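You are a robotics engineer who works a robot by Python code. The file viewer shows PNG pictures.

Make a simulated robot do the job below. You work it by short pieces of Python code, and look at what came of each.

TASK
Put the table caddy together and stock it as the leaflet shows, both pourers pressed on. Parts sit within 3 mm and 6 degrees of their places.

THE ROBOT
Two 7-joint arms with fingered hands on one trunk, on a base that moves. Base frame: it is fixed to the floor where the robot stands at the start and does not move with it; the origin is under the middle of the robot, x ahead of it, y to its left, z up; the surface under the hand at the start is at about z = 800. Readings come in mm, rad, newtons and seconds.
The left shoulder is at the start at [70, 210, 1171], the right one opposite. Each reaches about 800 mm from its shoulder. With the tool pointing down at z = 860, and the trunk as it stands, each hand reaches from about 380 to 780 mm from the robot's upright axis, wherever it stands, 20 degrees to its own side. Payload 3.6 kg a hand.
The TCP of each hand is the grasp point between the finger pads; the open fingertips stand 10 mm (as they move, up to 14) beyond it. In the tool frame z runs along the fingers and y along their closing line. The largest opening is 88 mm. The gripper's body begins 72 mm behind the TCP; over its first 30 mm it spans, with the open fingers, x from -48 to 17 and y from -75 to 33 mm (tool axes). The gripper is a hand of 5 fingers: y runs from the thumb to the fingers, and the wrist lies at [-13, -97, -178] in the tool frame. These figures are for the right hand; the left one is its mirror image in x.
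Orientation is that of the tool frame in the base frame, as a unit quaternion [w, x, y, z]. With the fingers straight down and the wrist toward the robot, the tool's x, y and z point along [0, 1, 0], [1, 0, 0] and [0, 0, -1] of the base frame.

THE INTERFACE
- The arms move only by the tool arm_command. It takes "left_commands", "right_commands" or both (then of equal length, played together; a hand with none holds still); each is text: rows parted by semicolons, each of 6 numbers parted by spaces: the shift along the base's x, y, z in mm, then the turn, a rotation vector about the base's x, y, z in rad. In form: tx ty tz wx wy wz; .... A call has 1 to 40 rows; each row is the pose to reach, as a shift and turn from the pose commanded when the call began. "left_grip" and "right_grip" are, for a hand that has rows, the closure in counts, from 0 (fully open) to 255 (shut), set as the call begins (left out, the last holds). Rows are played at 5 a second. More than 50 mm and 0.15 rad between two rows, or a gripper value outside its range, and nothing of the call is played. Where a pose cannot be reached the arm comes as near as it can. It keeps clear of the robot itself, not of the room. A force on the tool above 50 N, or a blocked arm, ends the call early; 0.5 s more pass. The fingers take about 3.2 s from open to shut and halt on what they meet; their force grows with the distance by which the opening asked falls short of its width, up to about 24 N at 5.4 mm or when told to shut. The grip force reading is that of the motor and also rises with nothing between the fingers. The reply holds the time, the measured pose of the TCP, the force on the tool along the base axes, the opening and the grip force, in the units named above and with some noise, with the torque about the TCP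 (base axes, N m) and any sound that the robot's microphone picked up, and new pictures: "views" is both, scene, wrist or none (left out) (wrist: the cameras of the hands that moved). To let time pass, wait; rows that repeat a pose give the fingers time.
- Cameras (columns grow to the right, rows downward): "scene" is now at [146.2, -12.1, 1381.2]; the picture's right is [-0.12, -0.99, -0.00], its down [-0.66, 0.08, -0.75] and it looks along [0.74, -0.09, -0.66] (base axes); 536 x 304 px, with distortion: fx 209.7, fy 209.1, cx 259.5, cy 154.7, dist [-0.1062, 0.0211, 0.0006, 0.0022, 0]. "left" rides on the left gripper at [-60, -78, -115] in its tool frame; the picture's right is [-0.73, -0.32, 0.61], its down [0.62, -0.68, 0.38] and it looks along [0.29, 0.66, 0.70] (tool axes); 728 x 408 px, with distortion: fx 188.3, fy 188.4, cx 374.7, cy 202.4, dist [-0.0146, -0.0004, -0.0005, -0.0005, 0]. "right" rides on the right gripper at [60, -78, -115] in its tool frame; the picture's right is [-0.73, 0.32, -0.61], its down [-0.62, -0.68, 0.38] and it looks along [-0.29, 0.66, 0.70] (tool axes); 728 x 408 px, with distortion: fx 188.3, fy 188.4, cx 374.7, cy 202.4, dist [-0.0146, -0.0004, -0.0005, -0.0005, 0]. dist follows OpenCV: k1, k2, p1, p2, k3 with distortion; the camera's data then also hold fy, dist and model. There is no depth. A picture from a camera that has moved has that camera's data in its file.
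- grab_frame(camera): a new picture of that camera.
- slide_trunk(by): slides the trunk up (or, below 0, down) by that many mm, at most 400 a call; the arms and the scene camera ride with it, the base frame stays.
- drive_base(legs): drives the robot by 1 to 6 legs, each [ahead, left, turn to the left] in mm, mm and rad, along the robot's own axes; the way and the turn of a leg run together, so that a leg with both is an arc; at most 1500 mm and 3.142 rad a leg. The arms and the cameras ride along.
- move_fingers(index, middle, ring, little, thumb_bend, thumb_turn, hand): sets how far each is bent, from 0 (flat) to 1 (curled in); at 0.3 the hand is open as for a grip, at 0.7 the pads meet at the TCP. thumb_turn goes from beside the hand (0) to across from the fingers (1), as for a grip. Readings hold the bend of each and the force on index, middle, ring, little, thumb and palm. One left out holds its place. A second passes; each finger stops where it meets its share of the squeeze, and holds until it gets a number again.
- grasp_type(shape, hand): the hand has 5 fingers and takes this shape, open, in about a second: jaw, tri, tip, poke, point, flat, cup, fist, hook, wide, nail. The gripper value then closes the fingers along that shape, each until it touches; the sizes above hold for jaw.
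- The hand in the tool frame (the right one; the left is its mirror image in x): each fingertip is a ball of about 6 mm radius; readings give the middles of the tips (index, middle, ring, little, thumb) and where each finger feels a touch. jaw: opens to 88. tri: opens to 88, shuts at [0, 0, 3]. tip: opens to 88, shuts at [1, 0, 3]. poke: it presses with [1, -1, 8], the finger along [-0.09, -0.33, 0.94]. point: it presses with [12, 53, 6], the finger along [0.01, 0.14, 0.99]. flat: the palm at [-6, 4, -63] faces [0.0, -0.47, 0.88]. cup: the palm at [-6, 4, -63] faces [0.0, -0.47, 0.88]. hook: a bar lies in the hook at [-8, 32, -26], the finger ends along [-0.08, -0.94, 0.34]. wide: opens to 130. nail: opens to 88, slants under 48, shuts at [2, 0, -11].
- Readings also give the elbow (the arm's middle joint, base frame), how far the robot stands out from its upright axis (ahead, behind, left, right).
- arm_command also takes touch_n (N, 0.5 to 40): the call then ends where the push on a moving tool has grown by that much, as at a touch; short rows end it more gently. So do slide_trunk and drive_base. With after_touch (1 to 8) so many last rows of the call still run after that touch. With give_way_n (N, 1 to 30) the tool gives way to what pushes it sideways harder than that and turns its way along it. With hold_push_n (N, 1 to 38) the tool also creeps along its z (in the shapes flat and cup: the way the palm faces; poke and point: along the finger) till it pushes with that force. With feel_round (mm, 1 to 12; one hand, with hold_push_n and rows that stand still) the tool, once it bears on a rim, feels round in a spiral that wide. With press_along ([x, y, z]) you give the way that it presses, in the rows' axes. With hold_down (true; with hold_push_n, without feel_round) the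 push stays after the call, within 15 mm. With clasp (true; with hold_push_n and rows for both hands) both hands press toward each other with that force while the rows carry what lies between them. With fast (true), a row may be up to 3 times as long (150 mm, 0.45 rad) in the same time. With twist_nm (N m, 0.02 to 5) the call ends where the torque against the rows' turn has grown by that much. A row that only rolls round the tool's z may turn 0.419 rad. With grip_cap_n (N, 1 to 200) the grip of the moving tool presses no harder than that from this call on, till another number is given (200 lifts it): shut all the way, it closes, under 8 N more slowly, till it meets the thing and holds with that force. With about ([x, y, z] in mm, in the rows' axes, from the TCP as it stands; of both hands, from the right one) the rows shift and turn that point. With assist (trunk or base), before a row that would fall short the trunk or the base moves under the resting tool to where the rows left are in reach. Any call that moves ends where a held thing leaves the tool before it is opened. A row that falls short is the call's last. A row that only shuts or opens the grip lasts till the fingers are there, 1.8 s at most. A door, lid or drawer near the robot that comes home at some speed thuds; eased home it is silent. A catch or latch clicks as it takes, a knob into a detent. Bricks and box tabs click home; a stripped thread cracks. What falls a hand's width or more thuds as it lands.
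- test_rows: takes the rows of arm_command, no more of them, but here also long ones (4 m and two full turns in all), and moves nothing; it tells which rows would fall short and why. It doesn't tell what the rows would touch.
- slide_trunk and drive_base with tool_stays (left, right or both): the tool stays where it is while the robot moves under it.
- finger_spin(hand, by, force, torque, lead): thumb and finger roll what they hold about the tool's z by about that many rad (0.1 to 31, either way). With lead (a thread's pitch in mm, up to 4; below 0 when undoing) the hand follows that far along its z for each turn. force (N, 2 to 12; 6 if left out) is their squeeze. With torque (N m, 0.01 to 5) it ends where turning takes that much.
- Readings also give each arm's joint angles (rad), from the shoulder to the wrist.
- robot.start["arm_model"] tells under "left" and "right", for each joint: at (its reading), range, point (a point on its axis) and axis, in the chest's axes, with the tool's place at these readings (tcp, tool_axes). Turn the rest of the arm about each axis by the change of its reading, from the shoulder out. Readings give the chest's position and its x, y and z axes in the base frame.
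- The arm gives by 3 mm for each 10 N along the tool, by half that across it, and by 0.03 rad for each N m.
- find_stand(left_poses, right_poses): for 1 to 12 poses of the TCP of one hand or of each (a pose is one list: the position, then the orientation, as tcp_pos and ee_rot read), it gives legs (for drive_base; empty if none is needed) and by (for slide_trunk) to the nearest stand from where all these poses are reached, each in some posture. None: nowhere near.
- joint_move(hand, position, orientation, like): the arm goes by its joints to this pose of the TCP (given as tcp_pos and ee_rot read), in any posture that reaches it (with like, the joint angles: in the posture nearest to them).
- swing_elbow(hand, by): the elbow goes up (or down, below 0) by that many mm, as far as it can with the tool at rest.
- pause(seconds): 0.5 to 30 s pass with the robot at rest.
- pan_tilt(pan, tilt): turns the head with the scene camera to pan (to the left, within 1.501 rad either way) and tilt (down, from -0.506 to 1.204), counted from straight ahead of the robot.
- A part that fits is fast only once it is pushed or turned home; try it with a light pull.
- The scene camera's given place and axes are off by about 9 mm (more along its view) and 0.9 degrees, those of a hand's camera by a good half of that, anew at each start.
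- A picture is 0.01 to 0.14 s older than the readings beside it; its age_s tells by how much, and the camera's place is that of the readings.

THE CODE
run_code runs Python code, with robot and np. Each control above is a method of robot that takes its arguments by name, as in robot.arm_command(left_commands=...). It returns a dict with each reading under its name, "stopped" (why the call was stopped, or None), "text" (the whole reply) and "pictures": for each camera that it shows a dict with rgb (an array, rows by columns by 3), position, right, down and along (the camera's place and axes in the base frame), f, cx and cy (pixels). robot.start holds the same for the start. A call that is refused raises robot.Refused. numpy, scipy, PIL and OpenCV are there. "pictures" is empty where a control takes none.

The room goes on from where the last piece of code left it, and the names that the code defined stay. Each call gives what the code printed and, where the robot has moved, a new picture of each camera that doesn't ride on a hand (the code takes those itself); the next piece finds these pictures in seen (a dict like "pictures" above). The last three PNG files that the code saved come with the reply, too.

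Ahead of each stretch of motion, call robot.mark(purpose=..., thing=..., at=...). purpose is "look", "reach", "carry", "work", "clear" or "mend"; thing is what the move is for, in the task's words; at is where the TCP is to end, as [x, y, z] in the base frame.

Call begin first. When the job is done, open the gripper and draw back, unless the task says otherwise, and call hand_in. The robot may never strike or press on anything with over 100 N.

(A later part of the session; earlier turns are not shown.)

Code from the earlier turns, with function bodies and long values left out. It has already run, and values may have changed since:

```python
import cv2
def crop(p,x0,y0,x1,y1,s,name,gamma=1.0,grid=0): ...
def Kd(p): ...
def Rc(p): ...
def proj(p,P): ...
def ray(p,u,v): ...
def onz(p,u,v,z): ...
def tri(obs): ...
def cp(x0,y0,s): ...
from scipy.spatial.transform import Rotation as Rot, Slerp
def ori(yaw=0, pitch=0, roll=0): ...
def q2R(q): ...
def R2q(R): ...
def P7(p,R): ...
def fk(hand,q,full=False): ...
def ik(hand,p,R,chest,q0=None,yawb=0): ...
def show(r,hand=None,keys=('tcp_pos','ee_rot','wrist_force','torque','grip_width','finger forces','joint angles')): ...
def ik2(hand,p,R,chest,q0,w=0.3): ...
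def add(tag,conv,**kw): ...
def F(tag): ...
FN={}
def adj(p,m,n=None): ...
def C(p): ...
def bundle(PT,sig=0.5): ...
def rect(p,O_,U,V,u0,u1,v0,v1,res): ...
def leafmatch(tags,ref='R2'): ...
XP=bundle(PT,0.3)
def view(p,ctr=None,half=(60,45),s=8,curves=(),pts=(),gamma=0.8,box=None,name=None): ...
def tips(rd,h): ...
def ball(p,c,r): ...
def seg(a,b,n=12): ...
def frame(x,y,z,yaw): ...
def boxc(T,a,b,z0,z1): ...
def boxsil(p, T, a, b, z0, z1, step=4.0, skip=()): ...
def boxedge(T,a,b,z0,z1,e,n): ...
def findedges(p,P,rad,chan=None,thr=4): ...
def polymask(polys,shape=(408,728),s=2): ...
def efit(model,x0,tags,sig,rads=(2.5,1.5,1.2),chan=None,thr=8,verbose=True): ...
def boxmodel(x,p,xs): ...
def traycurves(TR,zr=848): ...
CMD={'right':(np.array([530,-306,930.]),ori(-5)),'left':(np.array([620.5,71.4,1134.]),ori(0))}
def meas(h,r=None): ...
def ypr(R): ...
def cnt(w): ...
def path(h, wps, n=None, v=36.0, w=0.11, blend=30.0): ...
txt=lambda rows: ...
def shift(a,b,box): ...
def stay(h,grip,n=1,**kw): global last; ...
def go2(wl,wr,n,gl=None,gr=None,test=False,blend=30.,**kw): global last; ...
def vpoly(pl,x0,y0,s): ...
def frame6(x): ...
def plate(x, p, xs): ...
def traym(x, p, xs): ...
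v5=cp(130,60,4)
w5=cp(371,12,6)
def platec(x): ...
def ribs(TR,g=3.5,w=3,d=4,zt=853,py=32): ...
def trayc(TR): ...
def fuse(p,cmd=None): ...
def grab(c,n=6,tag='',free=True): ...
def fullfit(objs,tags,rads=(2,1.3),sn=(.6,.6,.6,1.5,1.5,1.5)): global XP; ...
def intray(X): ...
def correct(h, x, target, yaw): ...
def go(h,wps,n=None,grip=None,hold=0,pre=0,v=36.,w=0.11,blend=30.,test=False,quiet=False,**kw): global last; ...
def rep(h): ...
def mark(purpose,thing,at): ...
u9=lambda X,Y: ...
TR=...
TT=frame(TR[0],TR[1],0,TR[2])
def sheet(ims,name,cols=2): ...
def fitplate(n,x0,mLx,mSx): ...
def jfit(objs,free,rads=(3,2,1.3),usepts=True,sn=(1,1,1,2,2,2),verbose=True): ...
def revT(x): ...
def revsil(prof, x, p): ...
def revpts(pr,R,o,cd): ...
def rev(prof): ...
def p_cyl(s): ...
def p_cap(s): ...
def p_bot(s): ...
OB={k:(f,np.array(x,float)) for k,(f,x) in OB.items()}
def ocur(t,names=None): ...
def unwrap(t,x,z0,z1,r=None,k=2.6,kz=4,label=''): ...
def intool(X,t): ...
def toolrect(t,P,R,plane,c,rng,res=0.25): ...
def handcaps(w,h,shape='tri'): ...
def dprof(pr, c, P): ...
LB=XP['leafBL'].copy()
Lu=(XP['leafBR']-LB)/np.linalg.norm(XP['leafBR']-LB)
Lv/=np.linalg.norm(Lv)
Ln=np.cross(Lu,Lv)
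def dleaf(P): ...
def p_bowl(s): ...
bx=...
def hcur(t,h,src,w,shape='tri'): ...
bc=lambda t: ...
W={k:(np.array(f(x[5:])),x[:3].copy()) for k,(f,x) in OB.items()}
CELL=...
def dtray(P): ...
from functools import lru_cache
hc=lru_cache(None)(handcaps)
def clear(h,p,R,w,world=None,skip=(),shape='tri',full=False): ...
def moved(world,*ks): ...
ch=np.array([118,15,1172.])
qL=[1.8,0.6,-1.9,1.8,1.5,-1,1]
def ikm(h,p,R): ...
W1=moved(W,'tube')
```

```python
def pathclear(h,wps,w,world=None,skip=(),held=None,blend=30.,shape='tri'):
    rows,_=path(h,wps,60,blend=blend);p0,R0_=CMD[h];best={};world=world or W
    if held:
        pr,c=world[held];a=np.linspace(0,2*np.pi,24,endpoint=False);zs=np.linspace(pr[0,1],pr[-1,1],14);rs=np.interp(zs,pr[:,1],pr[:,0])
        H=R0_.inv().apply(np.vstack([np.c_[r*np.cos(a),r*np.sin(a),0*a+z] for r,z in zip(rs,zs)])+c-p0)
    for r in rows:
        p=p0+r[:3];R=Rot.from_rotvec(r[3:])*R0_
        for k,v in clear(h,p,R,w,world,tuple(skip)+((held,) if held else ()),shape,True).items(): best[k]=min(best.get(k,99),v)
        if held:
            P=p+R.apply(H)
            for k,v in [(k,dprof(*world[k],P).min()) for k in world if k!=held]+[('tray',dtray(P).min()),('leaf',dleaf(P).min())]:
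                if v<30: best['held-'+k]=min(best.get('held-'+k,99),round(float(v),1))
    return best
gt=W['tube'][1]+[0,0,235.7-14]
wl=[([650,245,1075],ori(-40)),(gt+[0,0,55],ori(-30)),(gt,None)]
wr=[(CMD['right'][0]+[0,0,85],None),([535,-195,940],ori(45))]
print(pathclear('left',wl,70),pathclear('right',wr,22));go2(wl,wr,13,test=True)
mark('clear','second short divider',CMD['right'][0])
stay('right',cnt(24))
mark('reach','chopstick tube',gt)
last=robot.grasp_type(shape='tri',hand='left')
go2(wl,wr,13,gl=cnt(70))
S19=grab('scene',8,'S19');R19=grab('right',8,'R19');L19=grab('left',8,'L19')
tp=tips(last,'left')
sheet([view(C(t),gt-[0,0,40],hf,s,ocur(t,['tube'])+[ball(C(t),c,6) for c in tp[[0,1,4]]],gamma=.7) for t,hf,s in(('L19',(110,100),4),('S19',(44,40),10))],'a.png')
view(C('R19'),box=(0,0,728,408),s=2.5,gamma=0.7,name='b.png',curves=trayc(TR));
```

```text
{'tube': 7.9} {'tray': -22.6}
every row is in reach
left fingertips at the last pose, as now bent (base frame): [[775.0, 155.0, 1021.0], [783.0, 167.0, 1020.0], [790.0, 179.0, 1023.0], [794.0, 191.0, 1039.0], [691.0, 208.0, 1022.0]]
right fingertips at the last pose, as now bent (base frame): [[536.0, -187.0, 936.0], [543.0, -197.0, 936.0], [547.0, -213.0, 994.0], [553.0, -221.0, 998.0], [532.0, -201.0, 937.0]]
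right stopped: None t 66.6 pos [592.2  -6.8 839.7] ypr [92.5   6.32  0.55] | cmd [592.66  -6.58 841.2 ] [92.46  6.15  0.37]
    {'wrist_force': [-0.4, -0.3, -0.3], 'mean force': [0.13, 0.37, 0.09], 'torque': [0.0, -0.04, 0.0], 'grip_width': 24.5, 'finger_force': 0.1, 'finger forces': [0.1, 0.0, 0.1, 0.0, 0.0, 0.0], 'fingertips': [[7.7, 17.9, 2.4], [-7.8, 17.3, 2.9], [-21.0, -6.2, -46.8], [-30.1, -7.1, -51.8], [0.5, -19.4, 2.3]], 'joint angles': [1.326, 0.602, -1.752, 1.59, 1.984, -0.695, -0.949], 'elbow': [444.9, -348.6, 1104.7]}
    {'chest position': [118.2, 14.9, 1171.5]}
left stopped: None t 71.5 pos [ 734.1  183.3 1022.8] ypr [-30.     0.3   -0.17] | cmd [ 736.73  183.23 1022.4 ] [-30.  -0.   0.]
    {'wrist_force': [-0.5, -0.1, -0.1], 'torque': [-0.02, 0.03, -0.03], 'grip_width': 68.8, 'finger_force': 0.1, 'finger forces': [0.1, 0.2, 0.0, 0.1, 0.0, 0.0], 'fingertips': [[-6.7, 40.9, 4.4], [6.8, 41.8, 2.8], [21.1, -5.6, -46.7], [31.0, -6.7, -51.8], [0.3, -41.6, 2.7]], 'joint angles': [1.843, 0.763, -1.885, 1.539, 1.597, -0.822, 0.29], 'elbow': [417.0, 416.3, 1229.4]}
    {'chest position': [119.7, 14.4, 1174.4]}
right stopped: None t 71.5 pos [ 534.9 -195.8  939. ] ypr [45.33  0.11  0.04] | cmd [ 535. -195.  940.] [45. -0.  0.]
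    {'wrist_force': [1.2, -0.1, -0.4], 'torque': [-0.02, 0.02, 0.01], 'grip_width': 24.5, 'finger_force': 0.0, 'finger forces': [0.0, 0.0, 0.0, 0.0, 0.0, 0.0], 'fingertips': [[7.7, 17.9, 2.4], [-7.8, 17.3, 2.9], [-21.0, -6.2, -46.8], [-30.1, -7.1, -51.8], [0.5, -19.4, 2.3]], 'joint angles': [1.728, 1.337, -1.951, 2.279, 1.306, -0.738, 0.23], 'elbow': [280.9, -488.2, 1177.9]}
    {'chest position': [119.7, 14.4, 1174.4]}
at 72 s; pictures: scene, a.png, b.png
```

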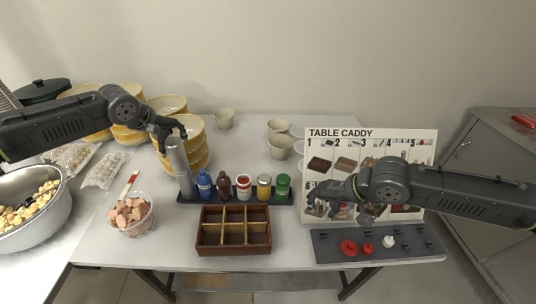

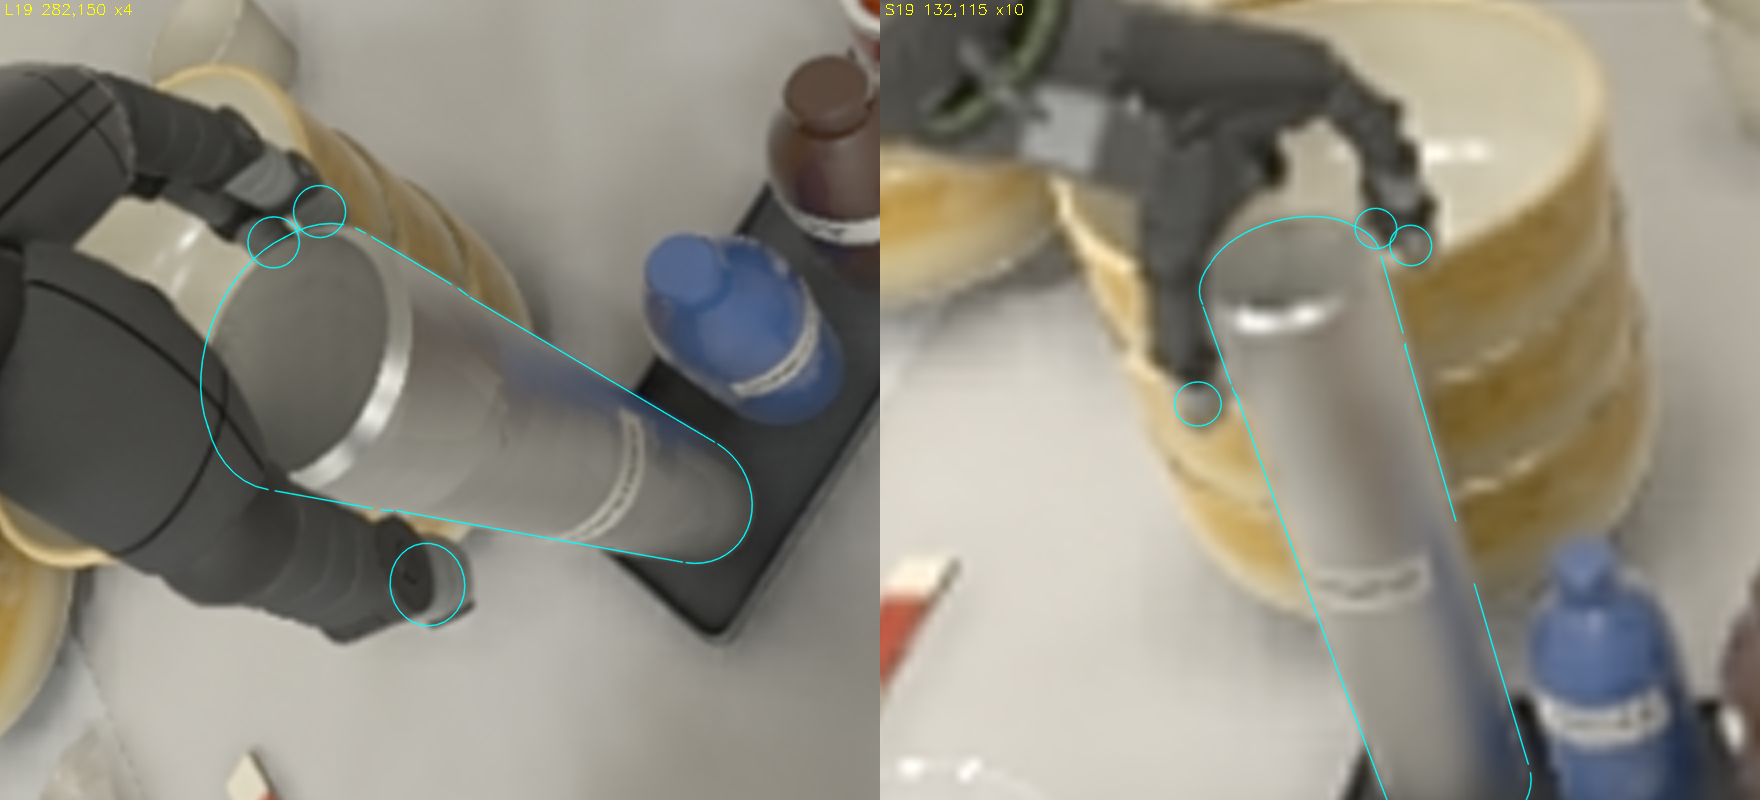

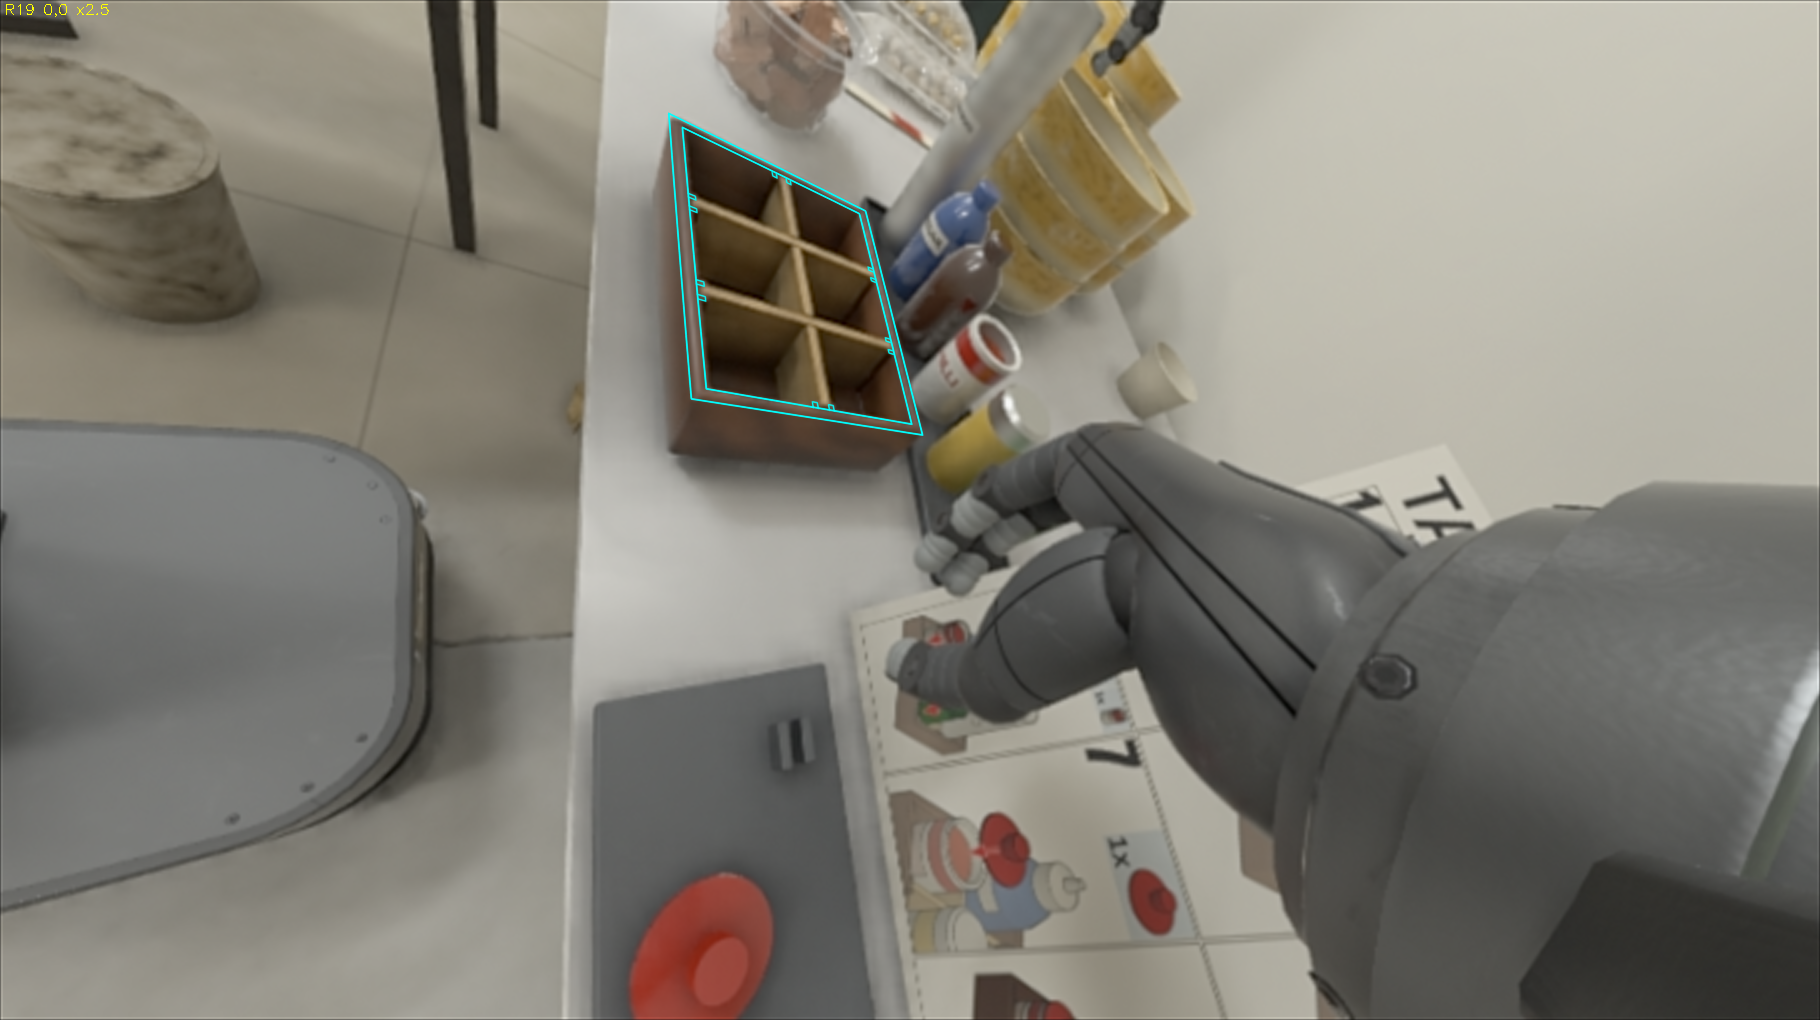

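```python
print(F('L19')['alts'])
CMD['left']=(CMD['left'][0]+[-2.3,0.3,0],CMD['left'][1])
go('left',[(gt,None)],n=1,hold=6,grip=255,grip_cap_n=16)
L20=grab('left',4,'L20');S20=grab('scene',4,'S20')
tp=tips(last,'left')
sheet([view(C(t),gt-[0,0,40],hf,s,ocur(t,['tube'])+[ball(C(t),c,6) for c in tp[[0,1,4]]],gamma=.7) for t,hf,s in(('L20',(110,100),4),('S20',(44,40),10))],'a.png')
ht=CELL['tube']+[0,0,221.7+62]
w=[(gt+[0,0,72],None),([640,150,gt[2]+74],None),(ht+[0,12,6],ori(-28)),(ht,None)]
print(pathclear('left',w,48,held='tube'));go('left',w,test=True)
```

```text
[array([ 734.36,  184.54, 1022.03]), array([ 734.1,  183.3, 1022.8]), array([ 736.73,  183.23, 1022.4 ])]
left stopped: None t 73.6 pos [ 738.   182.4 1023.5] ypr [-30.     0.2   -0.11] | cmd [ 736.73  183.23 1022.4 ] [-30.  -0.   0.]
    {'wrist_force': [-0.5, 0.0, -0.5], 'mean force': [-0.12, -0.03, -0.01], 'torque': [0.05, 0.04, 0.0], 'grip_width': 42.1, 'finger_force': 15.8, 'finger forces': [6.2, 7.8, 0.0, 0.2, 15.2, 0.1], 'fingertips': [[-8.8, 28.3, 3.2], [8.2, 28.1, 3.2], [21.0, -5.3, -49.7], [29.8, -6.5, -54.5], [-0.2, -29.4, 1.5]], 'touch': [[-5.6, 25.6, 2.8], [7.8, 24.2, 2.6], None, None, [-0.3, -24.9, 1.7]], 'joint angles': [1.84, 0.757, -1.881, 1.529, 1.6, -0.822, 0.284], 'elbow': [422.9, 417.9, 1229.5]}
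    {'chest position': [119.6, 14.5, 1174.4]}
{'held-blue': 8.1, 'held-tray': 12.0}
14 every row is in reach
left fingertips at the last pose, as now bent (base frame): [[623.0, -58.0, 1086.0], [631.0, -44.0, 1086.0], [607.0, -17.0, 1139.0], [610.0, -8.0, 1144.0], [577.0, -25.0, 1087.0]]
at 74 s; pictures: scene, a.png
```

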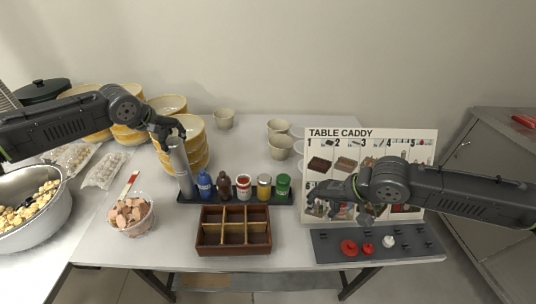

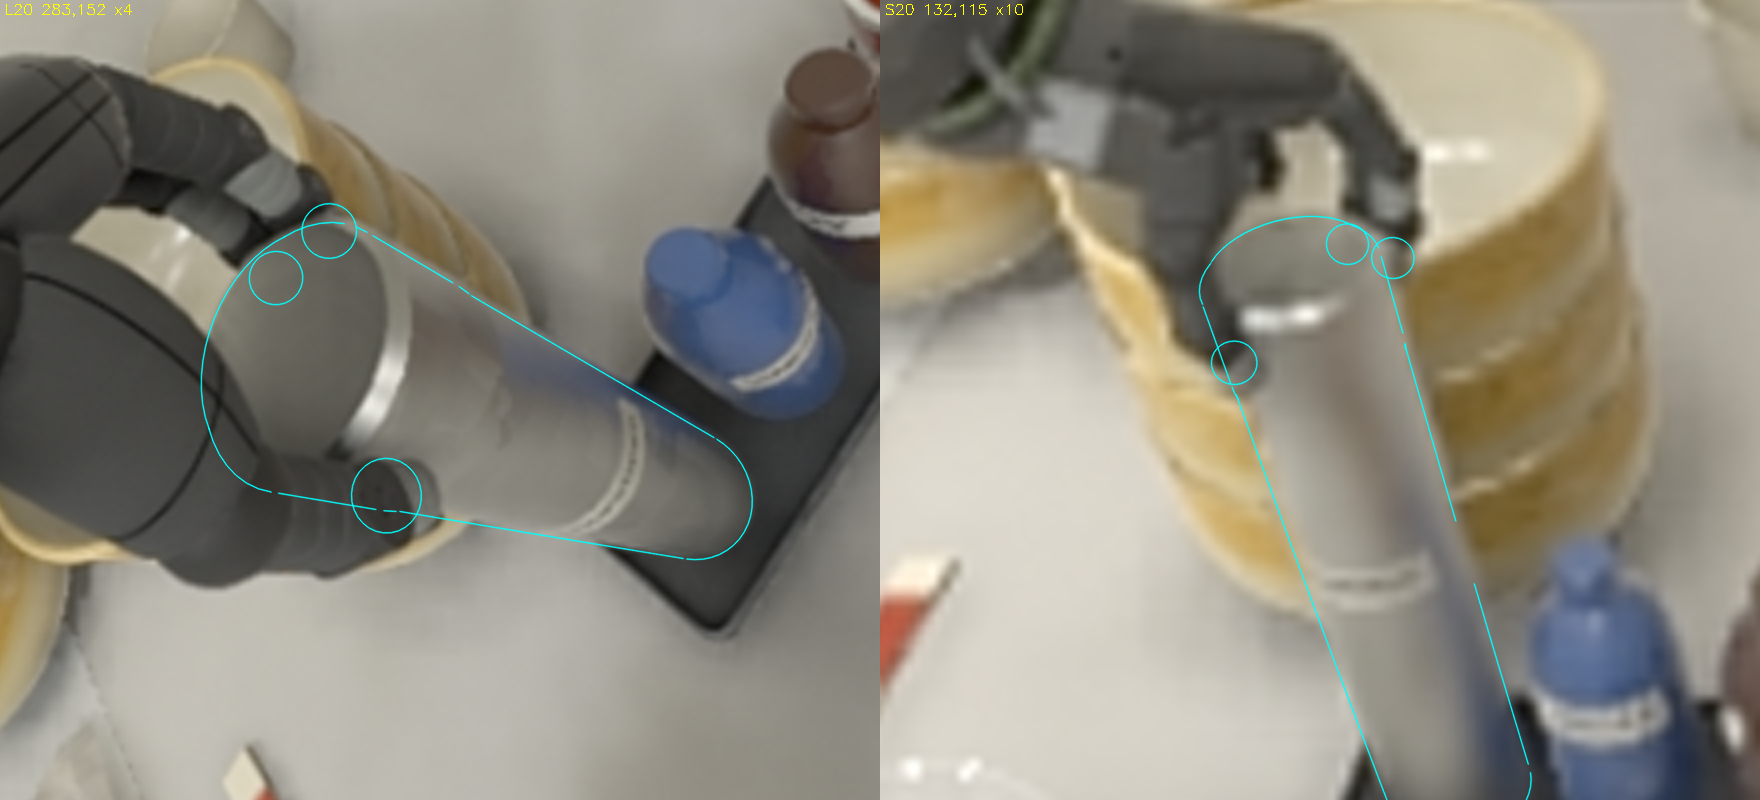

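```python
w=[(gt+[0,4,72],None),([630,180,gt[2]+76],None),(ht+[0,14,7],ori(-28)),(ht,None)]
print(pathclear('left',w,48,held='tube',blend=45))
mark('carry','chopstick tube',ht-[0,0,62])
go('left',w,v=28,blend=45)
S21=grab('scene',8,'S21');R21=grab('right',8,'R21');L21=grab('left',8,'L21')
def rcur(t,f,x): return rev(f)(x,C(t),x)
x21=OB['tube'][1].copy();x21[:3]=CELL['tube']+[0,0,62]
def show3(n,f,x,ctr,hs=((120,110),(120,110),(48,55)),name='a.png',extra=[]):
    sheet([view(C(c+str(n)),ctr,hf,min(960/(2*hf[0]),880/(2*hf[1])),(rcur(c+str(n),f,x) if f else [])+trayc(TR)+extra,gamma=.7) for c,hf in zip('LRS',hs)],name)
show3(21,p_cap,x21,x21[:3]+[0,0,70])
```

```text
{'held-blue': 14.9, 'held-tray': 12.0}
left stopped: None t 77.7 pos [ 602.5  -38.8 1089.1] ypr [-27.9    0.16   0.04] | cmd [ 601.81  -38.07 1088.2 ] [-28.  -0.   0.]
    {'wrist_force': [-0.6, -0.5, -3.5], 'torque': [-0.03, 0.01, -0.03], 'grip_width': 40.7, 'finger_force': 15.7, 'finger forces': [7.2, 8.9, 0.0, 0.0, 15.7, 0.1], 'fingertips': [[-7.4, 28.7, 4.1], [6.9, 27.8, 3.5], [21.3, -4.0, -54.7], [30.9, -4.8, -60.0], [1.0, -27.8, 1.4]], 'touch': [[-5.7, 24.4, 4.0], [6.0, 24.9, 3.4], None, None, [0.8, -24.5, 2.2]], 'joint angles': [2.075, 0.339, -1.817, 1.866, 1.408, -1.047, 1.159], 'elbow': [449.9, 299.7, 1311.4]}
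    {'chest position': [119.8, 13.2, 1171.1]}
at 78 s; pictures: scene, a.png
```

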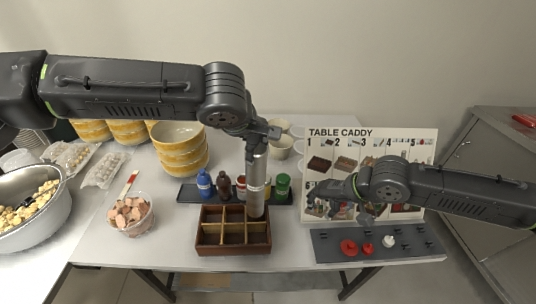

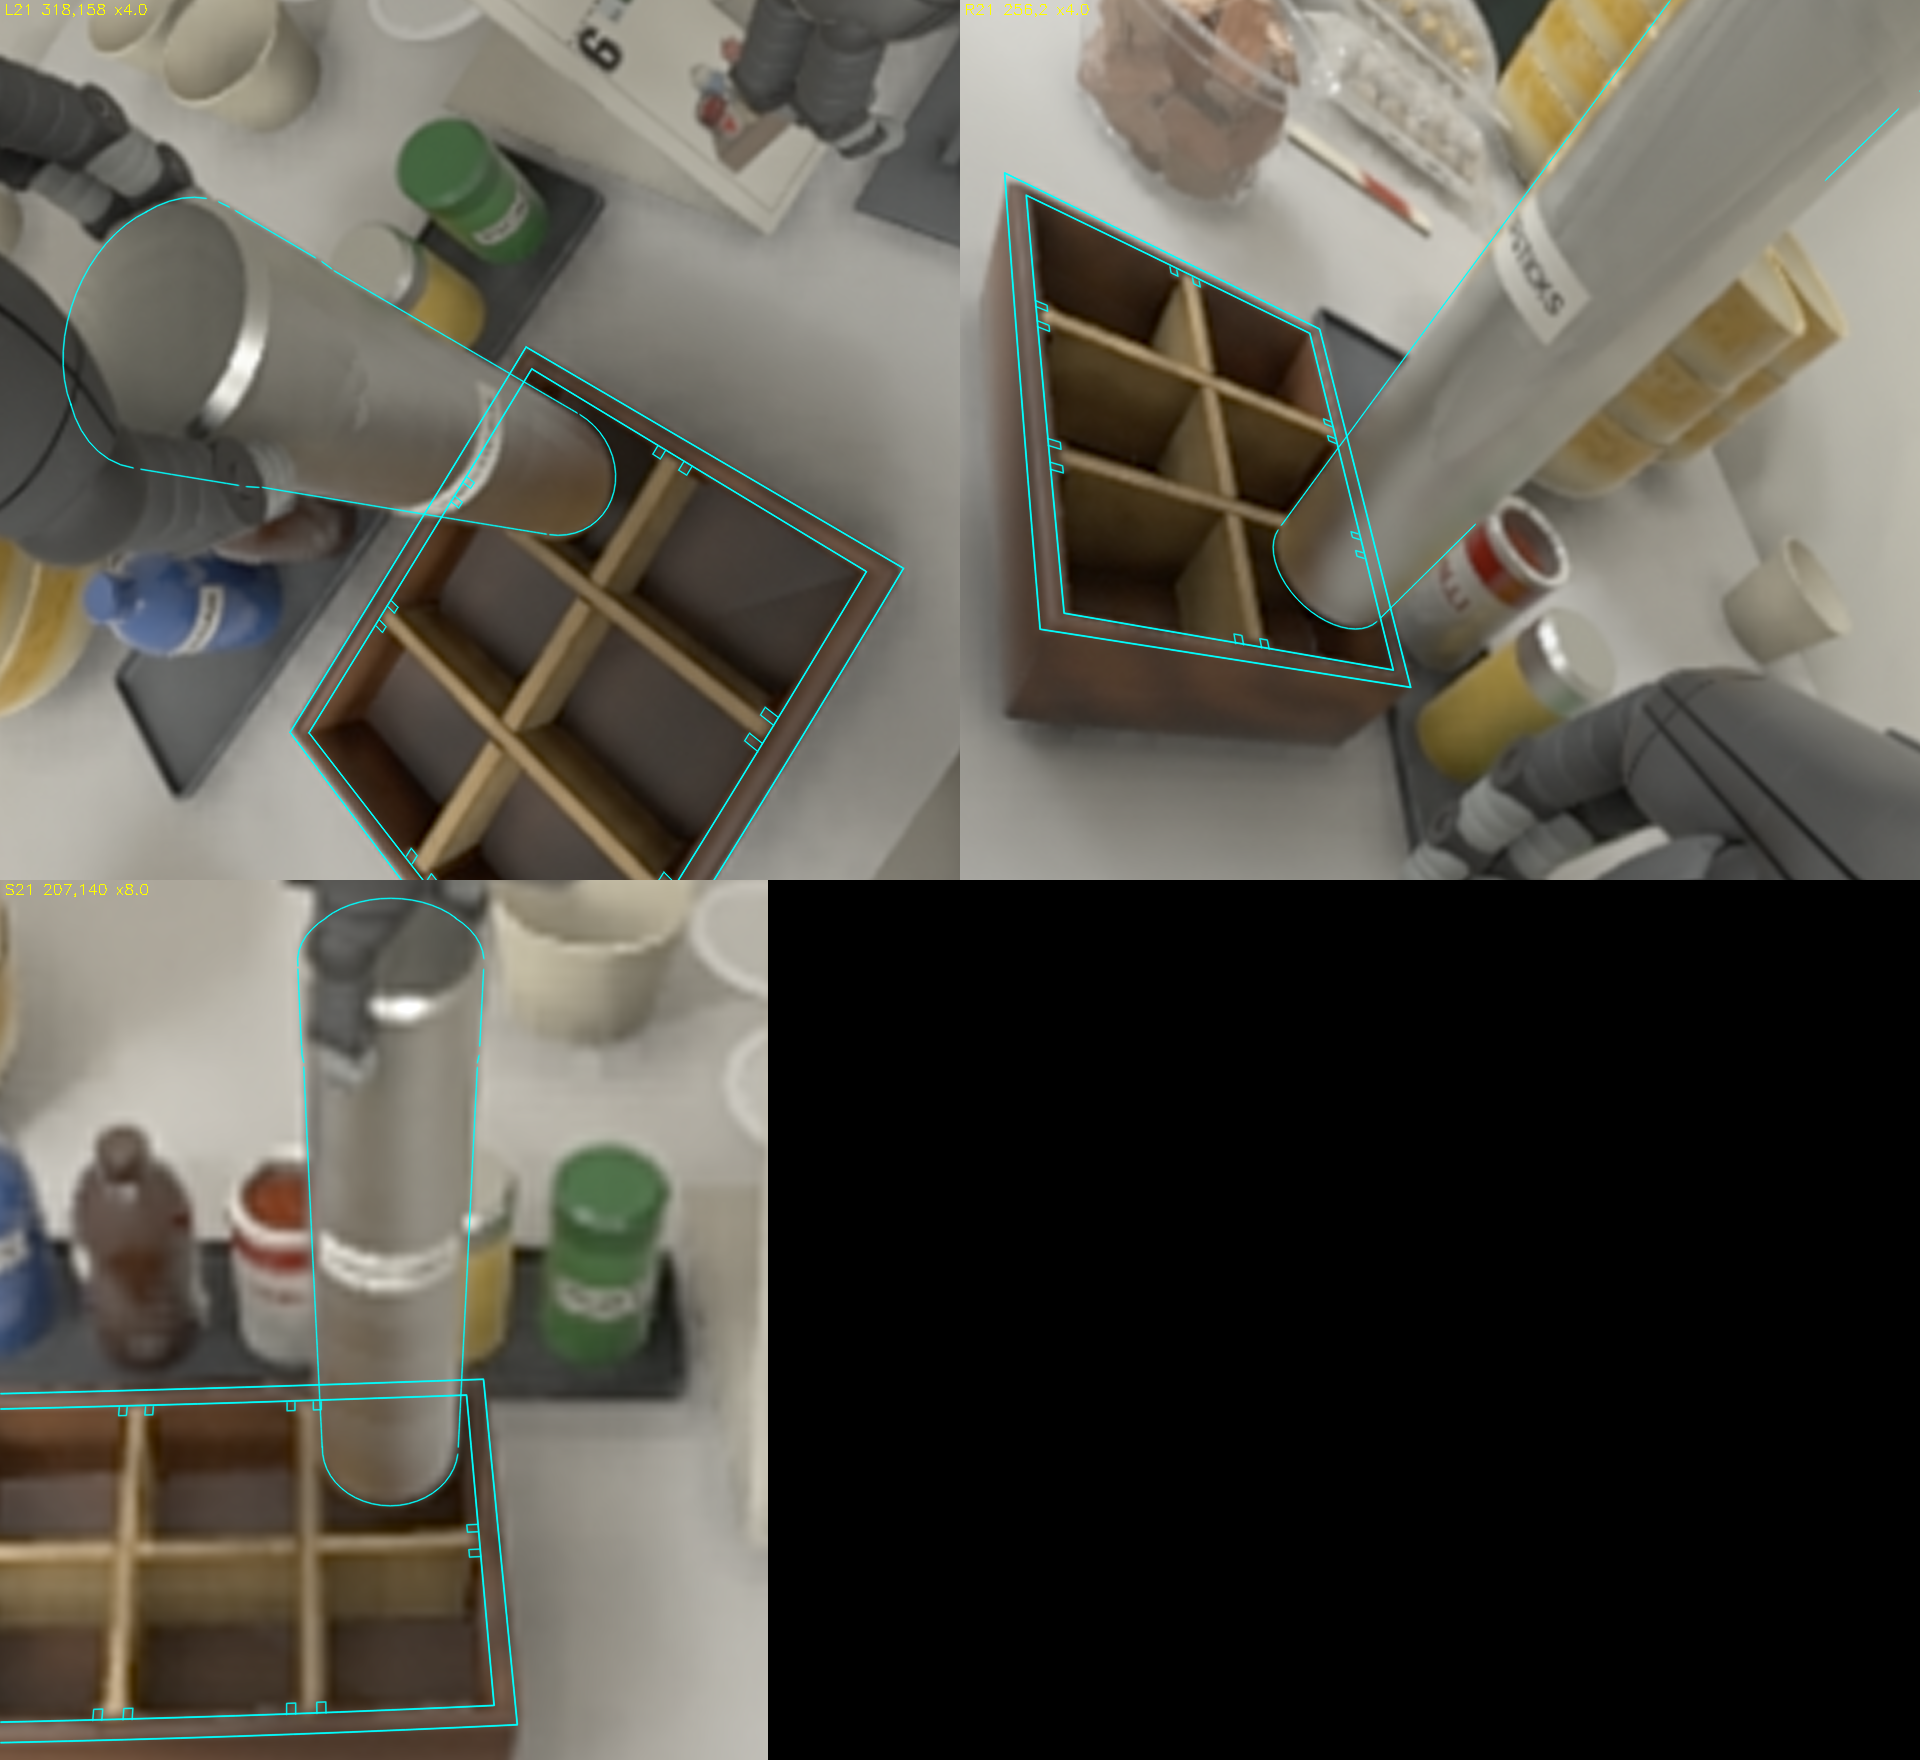

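```python
_fe=findedges;OCCW={}
def spheres(rd):
    out=[]
    for h in('left','right'):
        S=hc(int(round(rd[h+'_grip_width']+2)),h,'jaw' if rd[h+'_shape']=='jaw' else 'tri');p,R=meas(h,rd);out.append(np.c_[p+R.apply(S[:,:3]),S[:,3]+2])
        wr_=p+R.apply([-13 if h=='right' else 13,-97,-178]);out.append(np.c_[np.linspace(wr_,rd[h+'_elbow'],12),np.full(12,48)])
    return np.vstack(out)
def visible(p,P):
    S=spheres(p['read']);c=p['position'];S=S[np.linalg.norm(S[:,:3]-c,axis=1)>S[:,3]+12]
    d=P-c;L=np.linalg.norm(d,axis=1);d=d/L[:,None];t=np.clip(d@(S[:,:3]-c).T,0,L[:,None])
    ok=(np.linalg.norm(c+d[:,None]*t[...,None]-S[None,:,:3],axis=-1)>S[:,3]).all(1)
    for k,(pr,cc) in OCCW.items():
        t0=np.clip(np.sum((cc[:2]-c[:2])*d[:,:2],1)/np.sum(d[:,:2]**2,1),0,L)
        for dt in np.arange(-60,61,10):
            ok&=dprof(pr,cc,c+d*np.clip(t0+dt,0,L)[:,None])>2.5
    return ok
def findedges(p,P,rad,chan=None,thr=4):
    e,n,ok=_fe(p,P,rad,chan,thr);return e,n,ok&visible(p,P)
def register(tg,world):
    OCCW.clear();OCCW.update({k:v for k,v in world.items() if k!='bowls'})
    jfit([dict(model=traym,x=TR,sig=[.01]*8,tags=tg)],tg,rads=(3,2,1.3),sn=(.8,.8,.8,2,2,2),verbose=False)
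    print({t:FN[t].round(1).tolist() for t in tg})
def fitobj(tg,k,x,f=None,tilt=3,sz=3,ss=.05,reg=True,world=None,rads=(3,2,1.3),chan=None):
    f=f or OB[k][0];w=dict(world or W);w[k]=(np.array(f(x[5:])),np.array(x[:3]))
    if reg: register(tg,w)
    OCCW.clear();OCCW.update({a:v for a,v in w.items() if a not in('bowls',k)})
    x,=jfit([dict(model=rev(f),x=x,sig=[4,4,sz,tilt,tilt]+[ss]*(len(x)-5),tags=tg,chan=chan)],[],rads=rads)
    if k in CELL: print('off cell',intray(x[:3])-intray(CELL[k]))
    return x
T3=lambda n:[c+str(n) for c in 'LRS']
x21=fitobj(T3(21),'tube',x21)
sheet([unwrap(t,x21,108,142,k=4) for t in T3(21)],'a.png',1)
```

```text
{'L21': [-0.2, 0.1, 0.2, -1.7, -1.1, -0.8], 'R21': [-1.1, 0.4, -1.3, 2.7, 0.9, 1.1], 'S21': [-0.2, 0.2, 0.0, 0.1, -0.6, 0.8]}
[602.57 -35.74 866.47   0.52   0.06  24.79 235.66  25.09  35.71]
{} {(0, 'L21'): (134, 0.13), (0, 'R21'): (77, 0.25), (0, 'S21'): (132, 0.24)}
off cell [ 0.62  2.36 61.97]
at 78 s; pictures: a.png
```

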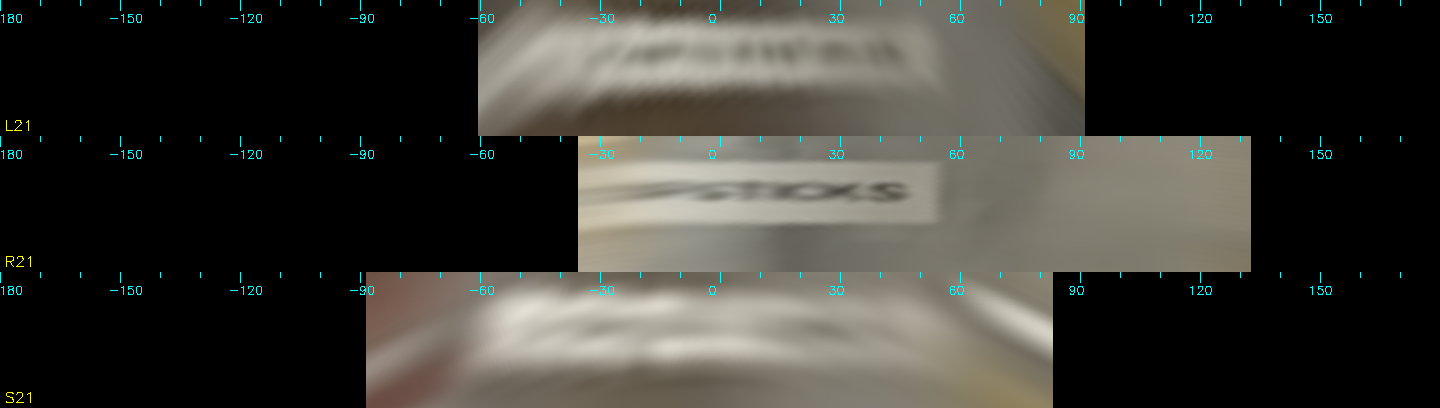

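```python
def corr_rev(h,x,target,dyaw=0):
    dR=Rot.from_euler('z',dyaw,degrees=True)*Rot.from_rotvec(np.radians([x[3],x[4],0])).inv()
    p,R=CMD[h];return np.array(target,float)+dR.apply(p-np.array(x[:3])),dR*R
p,R=corr_rev('left',x21,CELL['tube']+[0,0,54],2);print(p,ypr(R))
go('left',[(p,R),(p-[0,0,58],None)],n=15,blend=3,touch_n=3.5)
S22=grab('scene',8,'S22');R22=grab('right',8,'R22');L22=grab('left',8,'L22')
x=x21.copy();x[:3]=CELL['tube'];x[3:5]=0
x22=fitobj(T3(22),'tube',x,sz=1)
show3(22,p_cap,x22,x22[:3]+[0,0,120])
```

```text
[ 600.84  -38.4  1080.24] [-26.     0.3   -0.43]
left stopped: stopped in row 15 (left hand): the force on the tool changed by as much as was asked; the commanded pose now lies on the row's line, as far along as the tool got t 81.5 pos [ 603.7  -38.7 1027.6] ypr [-25.83   0.21  -0.53] | cmd [ 600.84  -38.4  1027.6 ] [-26.     0.3   -0.43]
    {'wrist_force': [0.1, -0.4, -2.0], 'torque': [0.01, 0.05, 0.01], 'grip_width': 40.9, 'finger_force': 15.7, 'finger forces': [7.3, 8.3, 0.0, 0.1, 15.2, 0.1], 'fingertips': [[-7.4, 28.7, 4.1], [6.9, 27.8, 3.5], [21.3, -4.0, -54.7], [30.9, -4.8, -60.0], [0.3, -29.0, 2.4]], 'touch': [[-5.9, 25.1, 4.7], [5.9, 24.4, 3.8], None, None, [0.2, -25.8, 1.8]], 'joint angles': [1.976, 0.319, -1.897, 1.913, 1.222, -1.004, 1.321], 'elbow': [464.7, 292.6, 1282.5]}
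    {'chest position': [117.8, 13.0, 1172.5]}
{'L22': [-0.7, 0.6, 0.2, -1.7, -1.5, 0.4], 'R22': [-0.8, 0.5, -1.3, 2.3, 1.0, 1.3], 'S22': [-0.3, 0.3, 0.2, -0.2, -0.7, 0.5]}
[600.99 -38.48 805.27  -0.01   0.39  24.9  235.66  25.1   35.71]
{} {(0, 'L22'): (130, 0.15), (0, 'R22'): (102, 0.38), (0, 'S22'): (96, 0.28)}
off cell [-0.79 -0.47  0.77]
at 82 s; pictures: scene, a.png
```

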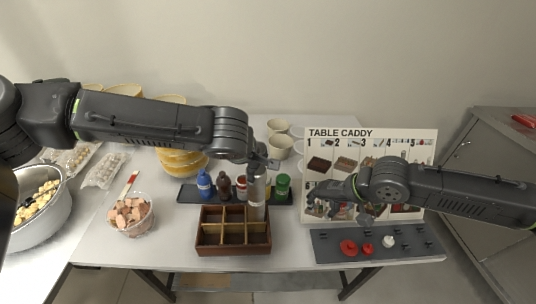

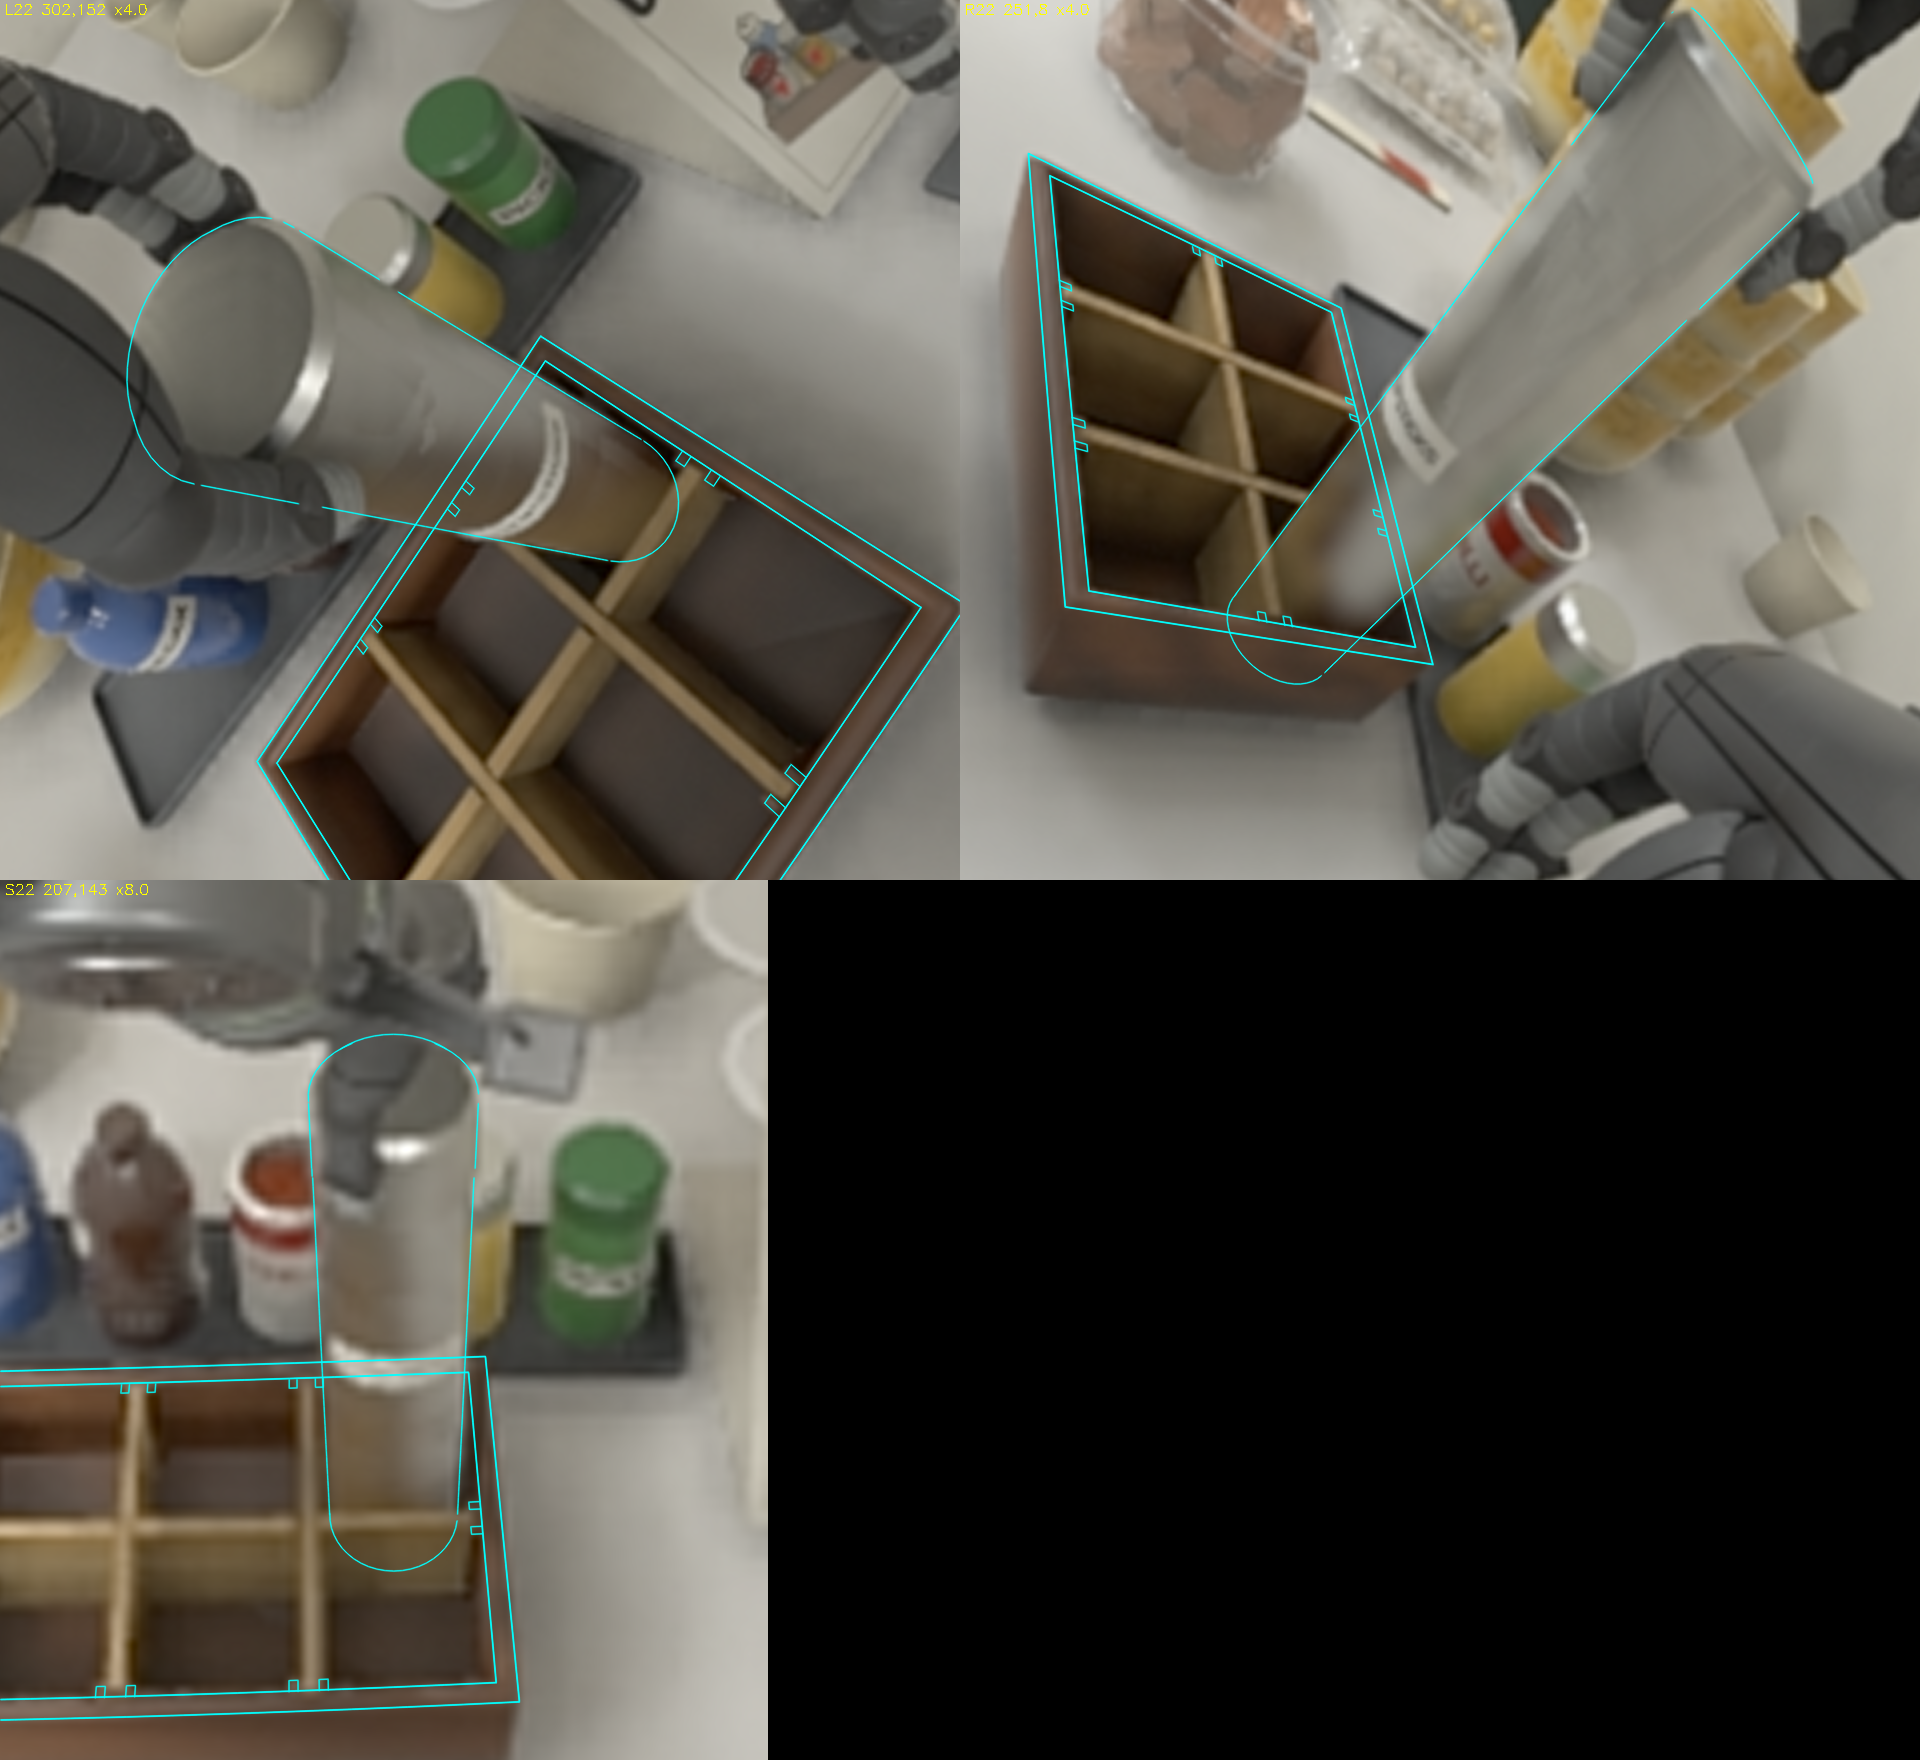

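```python
W['tube']=(W['tube'][0],x22[:3].copy())
_rs=revsil
def revsil(prof,x,p):
    out=_rs(prof,x,p);q=intray(x[:3])
    if abs(q[0])>70 or abs(q[1])>100 or x[2]>855: return out
    R,o=revT(x);pr=np.array(prof(x[5:]),float);res=[]
    for cd in out:
        ok=revpts(pr,R,o,cd)[:,2]>852
        if ok.sum()>1: res.append((cd[0],cd[1],cd[2][ok],cd[3][ok]))
    return res
gb=np.r_[W['brown'][1][:2],913.2]
w=[(CMD['left'][0]+[0,0,58],None),(gb+[0,0,150],ori(-90)),(gb+[0,0,50],ori(-100)),(gb,None)]
print(pathclear('left',w,60));go('left',w,test=True)
mark('clear','chopstick tube',CMD['left'][0])
go('left',[(CMD['left'][0]-[0,0,0.7],None)],n=1,hold=3,grip=cnt(62))
mark('reach','soy bottle',gb)
go('left',w)
S23=grab('scene',8,'S23');R23=grab('right',8,'R23');L23=grab('left',8,'L23')
x23=fitobj(T3(23),'brown',OB['brown'][1],tilt=.01,sz=1)
xt=fitobj(['S23','R23'],'tube',x22*np.r_[1,1,1,0,0,1,1,1,1],tilt=.01,sz=1,reg=False)
print('neck in tool',intool(x23[:3]+[0,0,117],'L23'),F('L23')['alts'])
tp=tips(last,'left')
sheet([view(C(t),gb-[0,0,20],hf,s,rcur(t,p_bot,x23)+[ball(C(t),c,6) for c in tp[[0,1,4]]],gamma=.7) for t,hf,s in(('L23',(110,100),4),('S23',(44,40),10))],'a.png')
view(C('L23'),box=(0,0,728,408),s=2.5,gamma=0.7,name='b.png');
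```

```text
{'tube': 5.0, 'blue': 11.8, 'brown': 17.8, 'chilli': 22.4}
19 every row is in reach
left fingertips at the last pose, as now bent (base frame): [[702.0, 29.0, 909.0], [716.0, 27.0, 910.0], [735.0, 56.0, 968.0], [745.0, 56.0, 973.0], [718.0, 84.0, 911.0]]
left stopped: None t 83.7 pos [ 600.1  -39.3 1028.5] ypr [-25.83   0.3   -0.6 ] | cmd [ 600.84  -38.4  1026.9 ] [-26.     0.3   -0.43]
    {'wrist_force': [-0.3, -1.0, 0.4], 'mean force': [0.17, -0.29, -0.02], 'torque': [0.0, 0.01, 0.0], 'grip_width': 62.4, 'finger_force': 0.1, 'finger forces': [0.0, 0.1, 0.0, 0.0, 0.1, 0.0], 'fingertips': [[-6.9, 36.9, 4.1], [7.4, 37.9, 3.7], [20.9, -5.6, -47.5], [31.0, -6.4, -53.0], [-0.4, -37.7, 2.6]], 'joint angles': [1.974, 0.319, -1.899, 1.915, 1.216, -1.004, 1.325], 'elbow': [462.3, 294.7, 1282.0]}
    {'chest position': [117.4, 13.1, 1172.6]}
left stopped: None t 88.2 pos [713.1  55.8 913.1] ypr [-99.64   0.24  -0.09] | cmd [713.12  55.67 913.2 ] [-100.   -0.    0.]
    {'wrist_force': [-0.6, 1.1, 0.1], 'torque': [-0.03, -0.02, 0.04], 'grip_width': 62.6, 'finger_force': 0.1, 'finger forces': [0.0, 0.0, 0.1, 0.0, 0.0, 0.1], 'fingertips': [[-6.9, 36.9, 4.1], [7.4, 37.9, 3.7], [20.9, -5.6, -47.5], [30.8, -5.8, -51.5], [-0.4, -37.7, 2.6]], 'joint angles': [1.41, 0.298, -1.532, 0.887, 2.082, -1.234, -1.293], 'elbow': [485.6, 284.8, 1129.0]}
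    {'chest position': [117.8, 13.4, 1172.3]}
{'L23': [-1.8, 0.5, -1.7, -2.9, 0.1, 4.6], 'R23': [-0.6, 0.4, -1.4, 3.1, 1.4, -0.3], 'S23': [-0.3, 0.2, 0.3, -0.2, -0.7, 0.4]}
[715.04  56.55 803.21  -0.    -0.    25.12 117.02  10.53  74.1   20.22
  91.38 102.5 ]
{} {(0, 'L23'): (67, 0.3), (0, 'S23'): (121, 0.45)}
off cell [107.46  37.42  -1.29]
[601.66 -38.6  805.22   0.     0.    24.96 235.66  25.13  35.71]
{} {(0, 'S23'): (104, 0.16), (0, 'R23'): (101, 0.32)}
off cell [-0.12 -0.54  0.72]
neck in tool [ 1.65 -0.94 -7.52] [array([713.52,  56.2 , 911.8 ]), array([713.1,  55.8, 913.1]), array([713.12,  55.67, 913.2 ])]
at 88 s; pictures: scene, a.png, b.png
```

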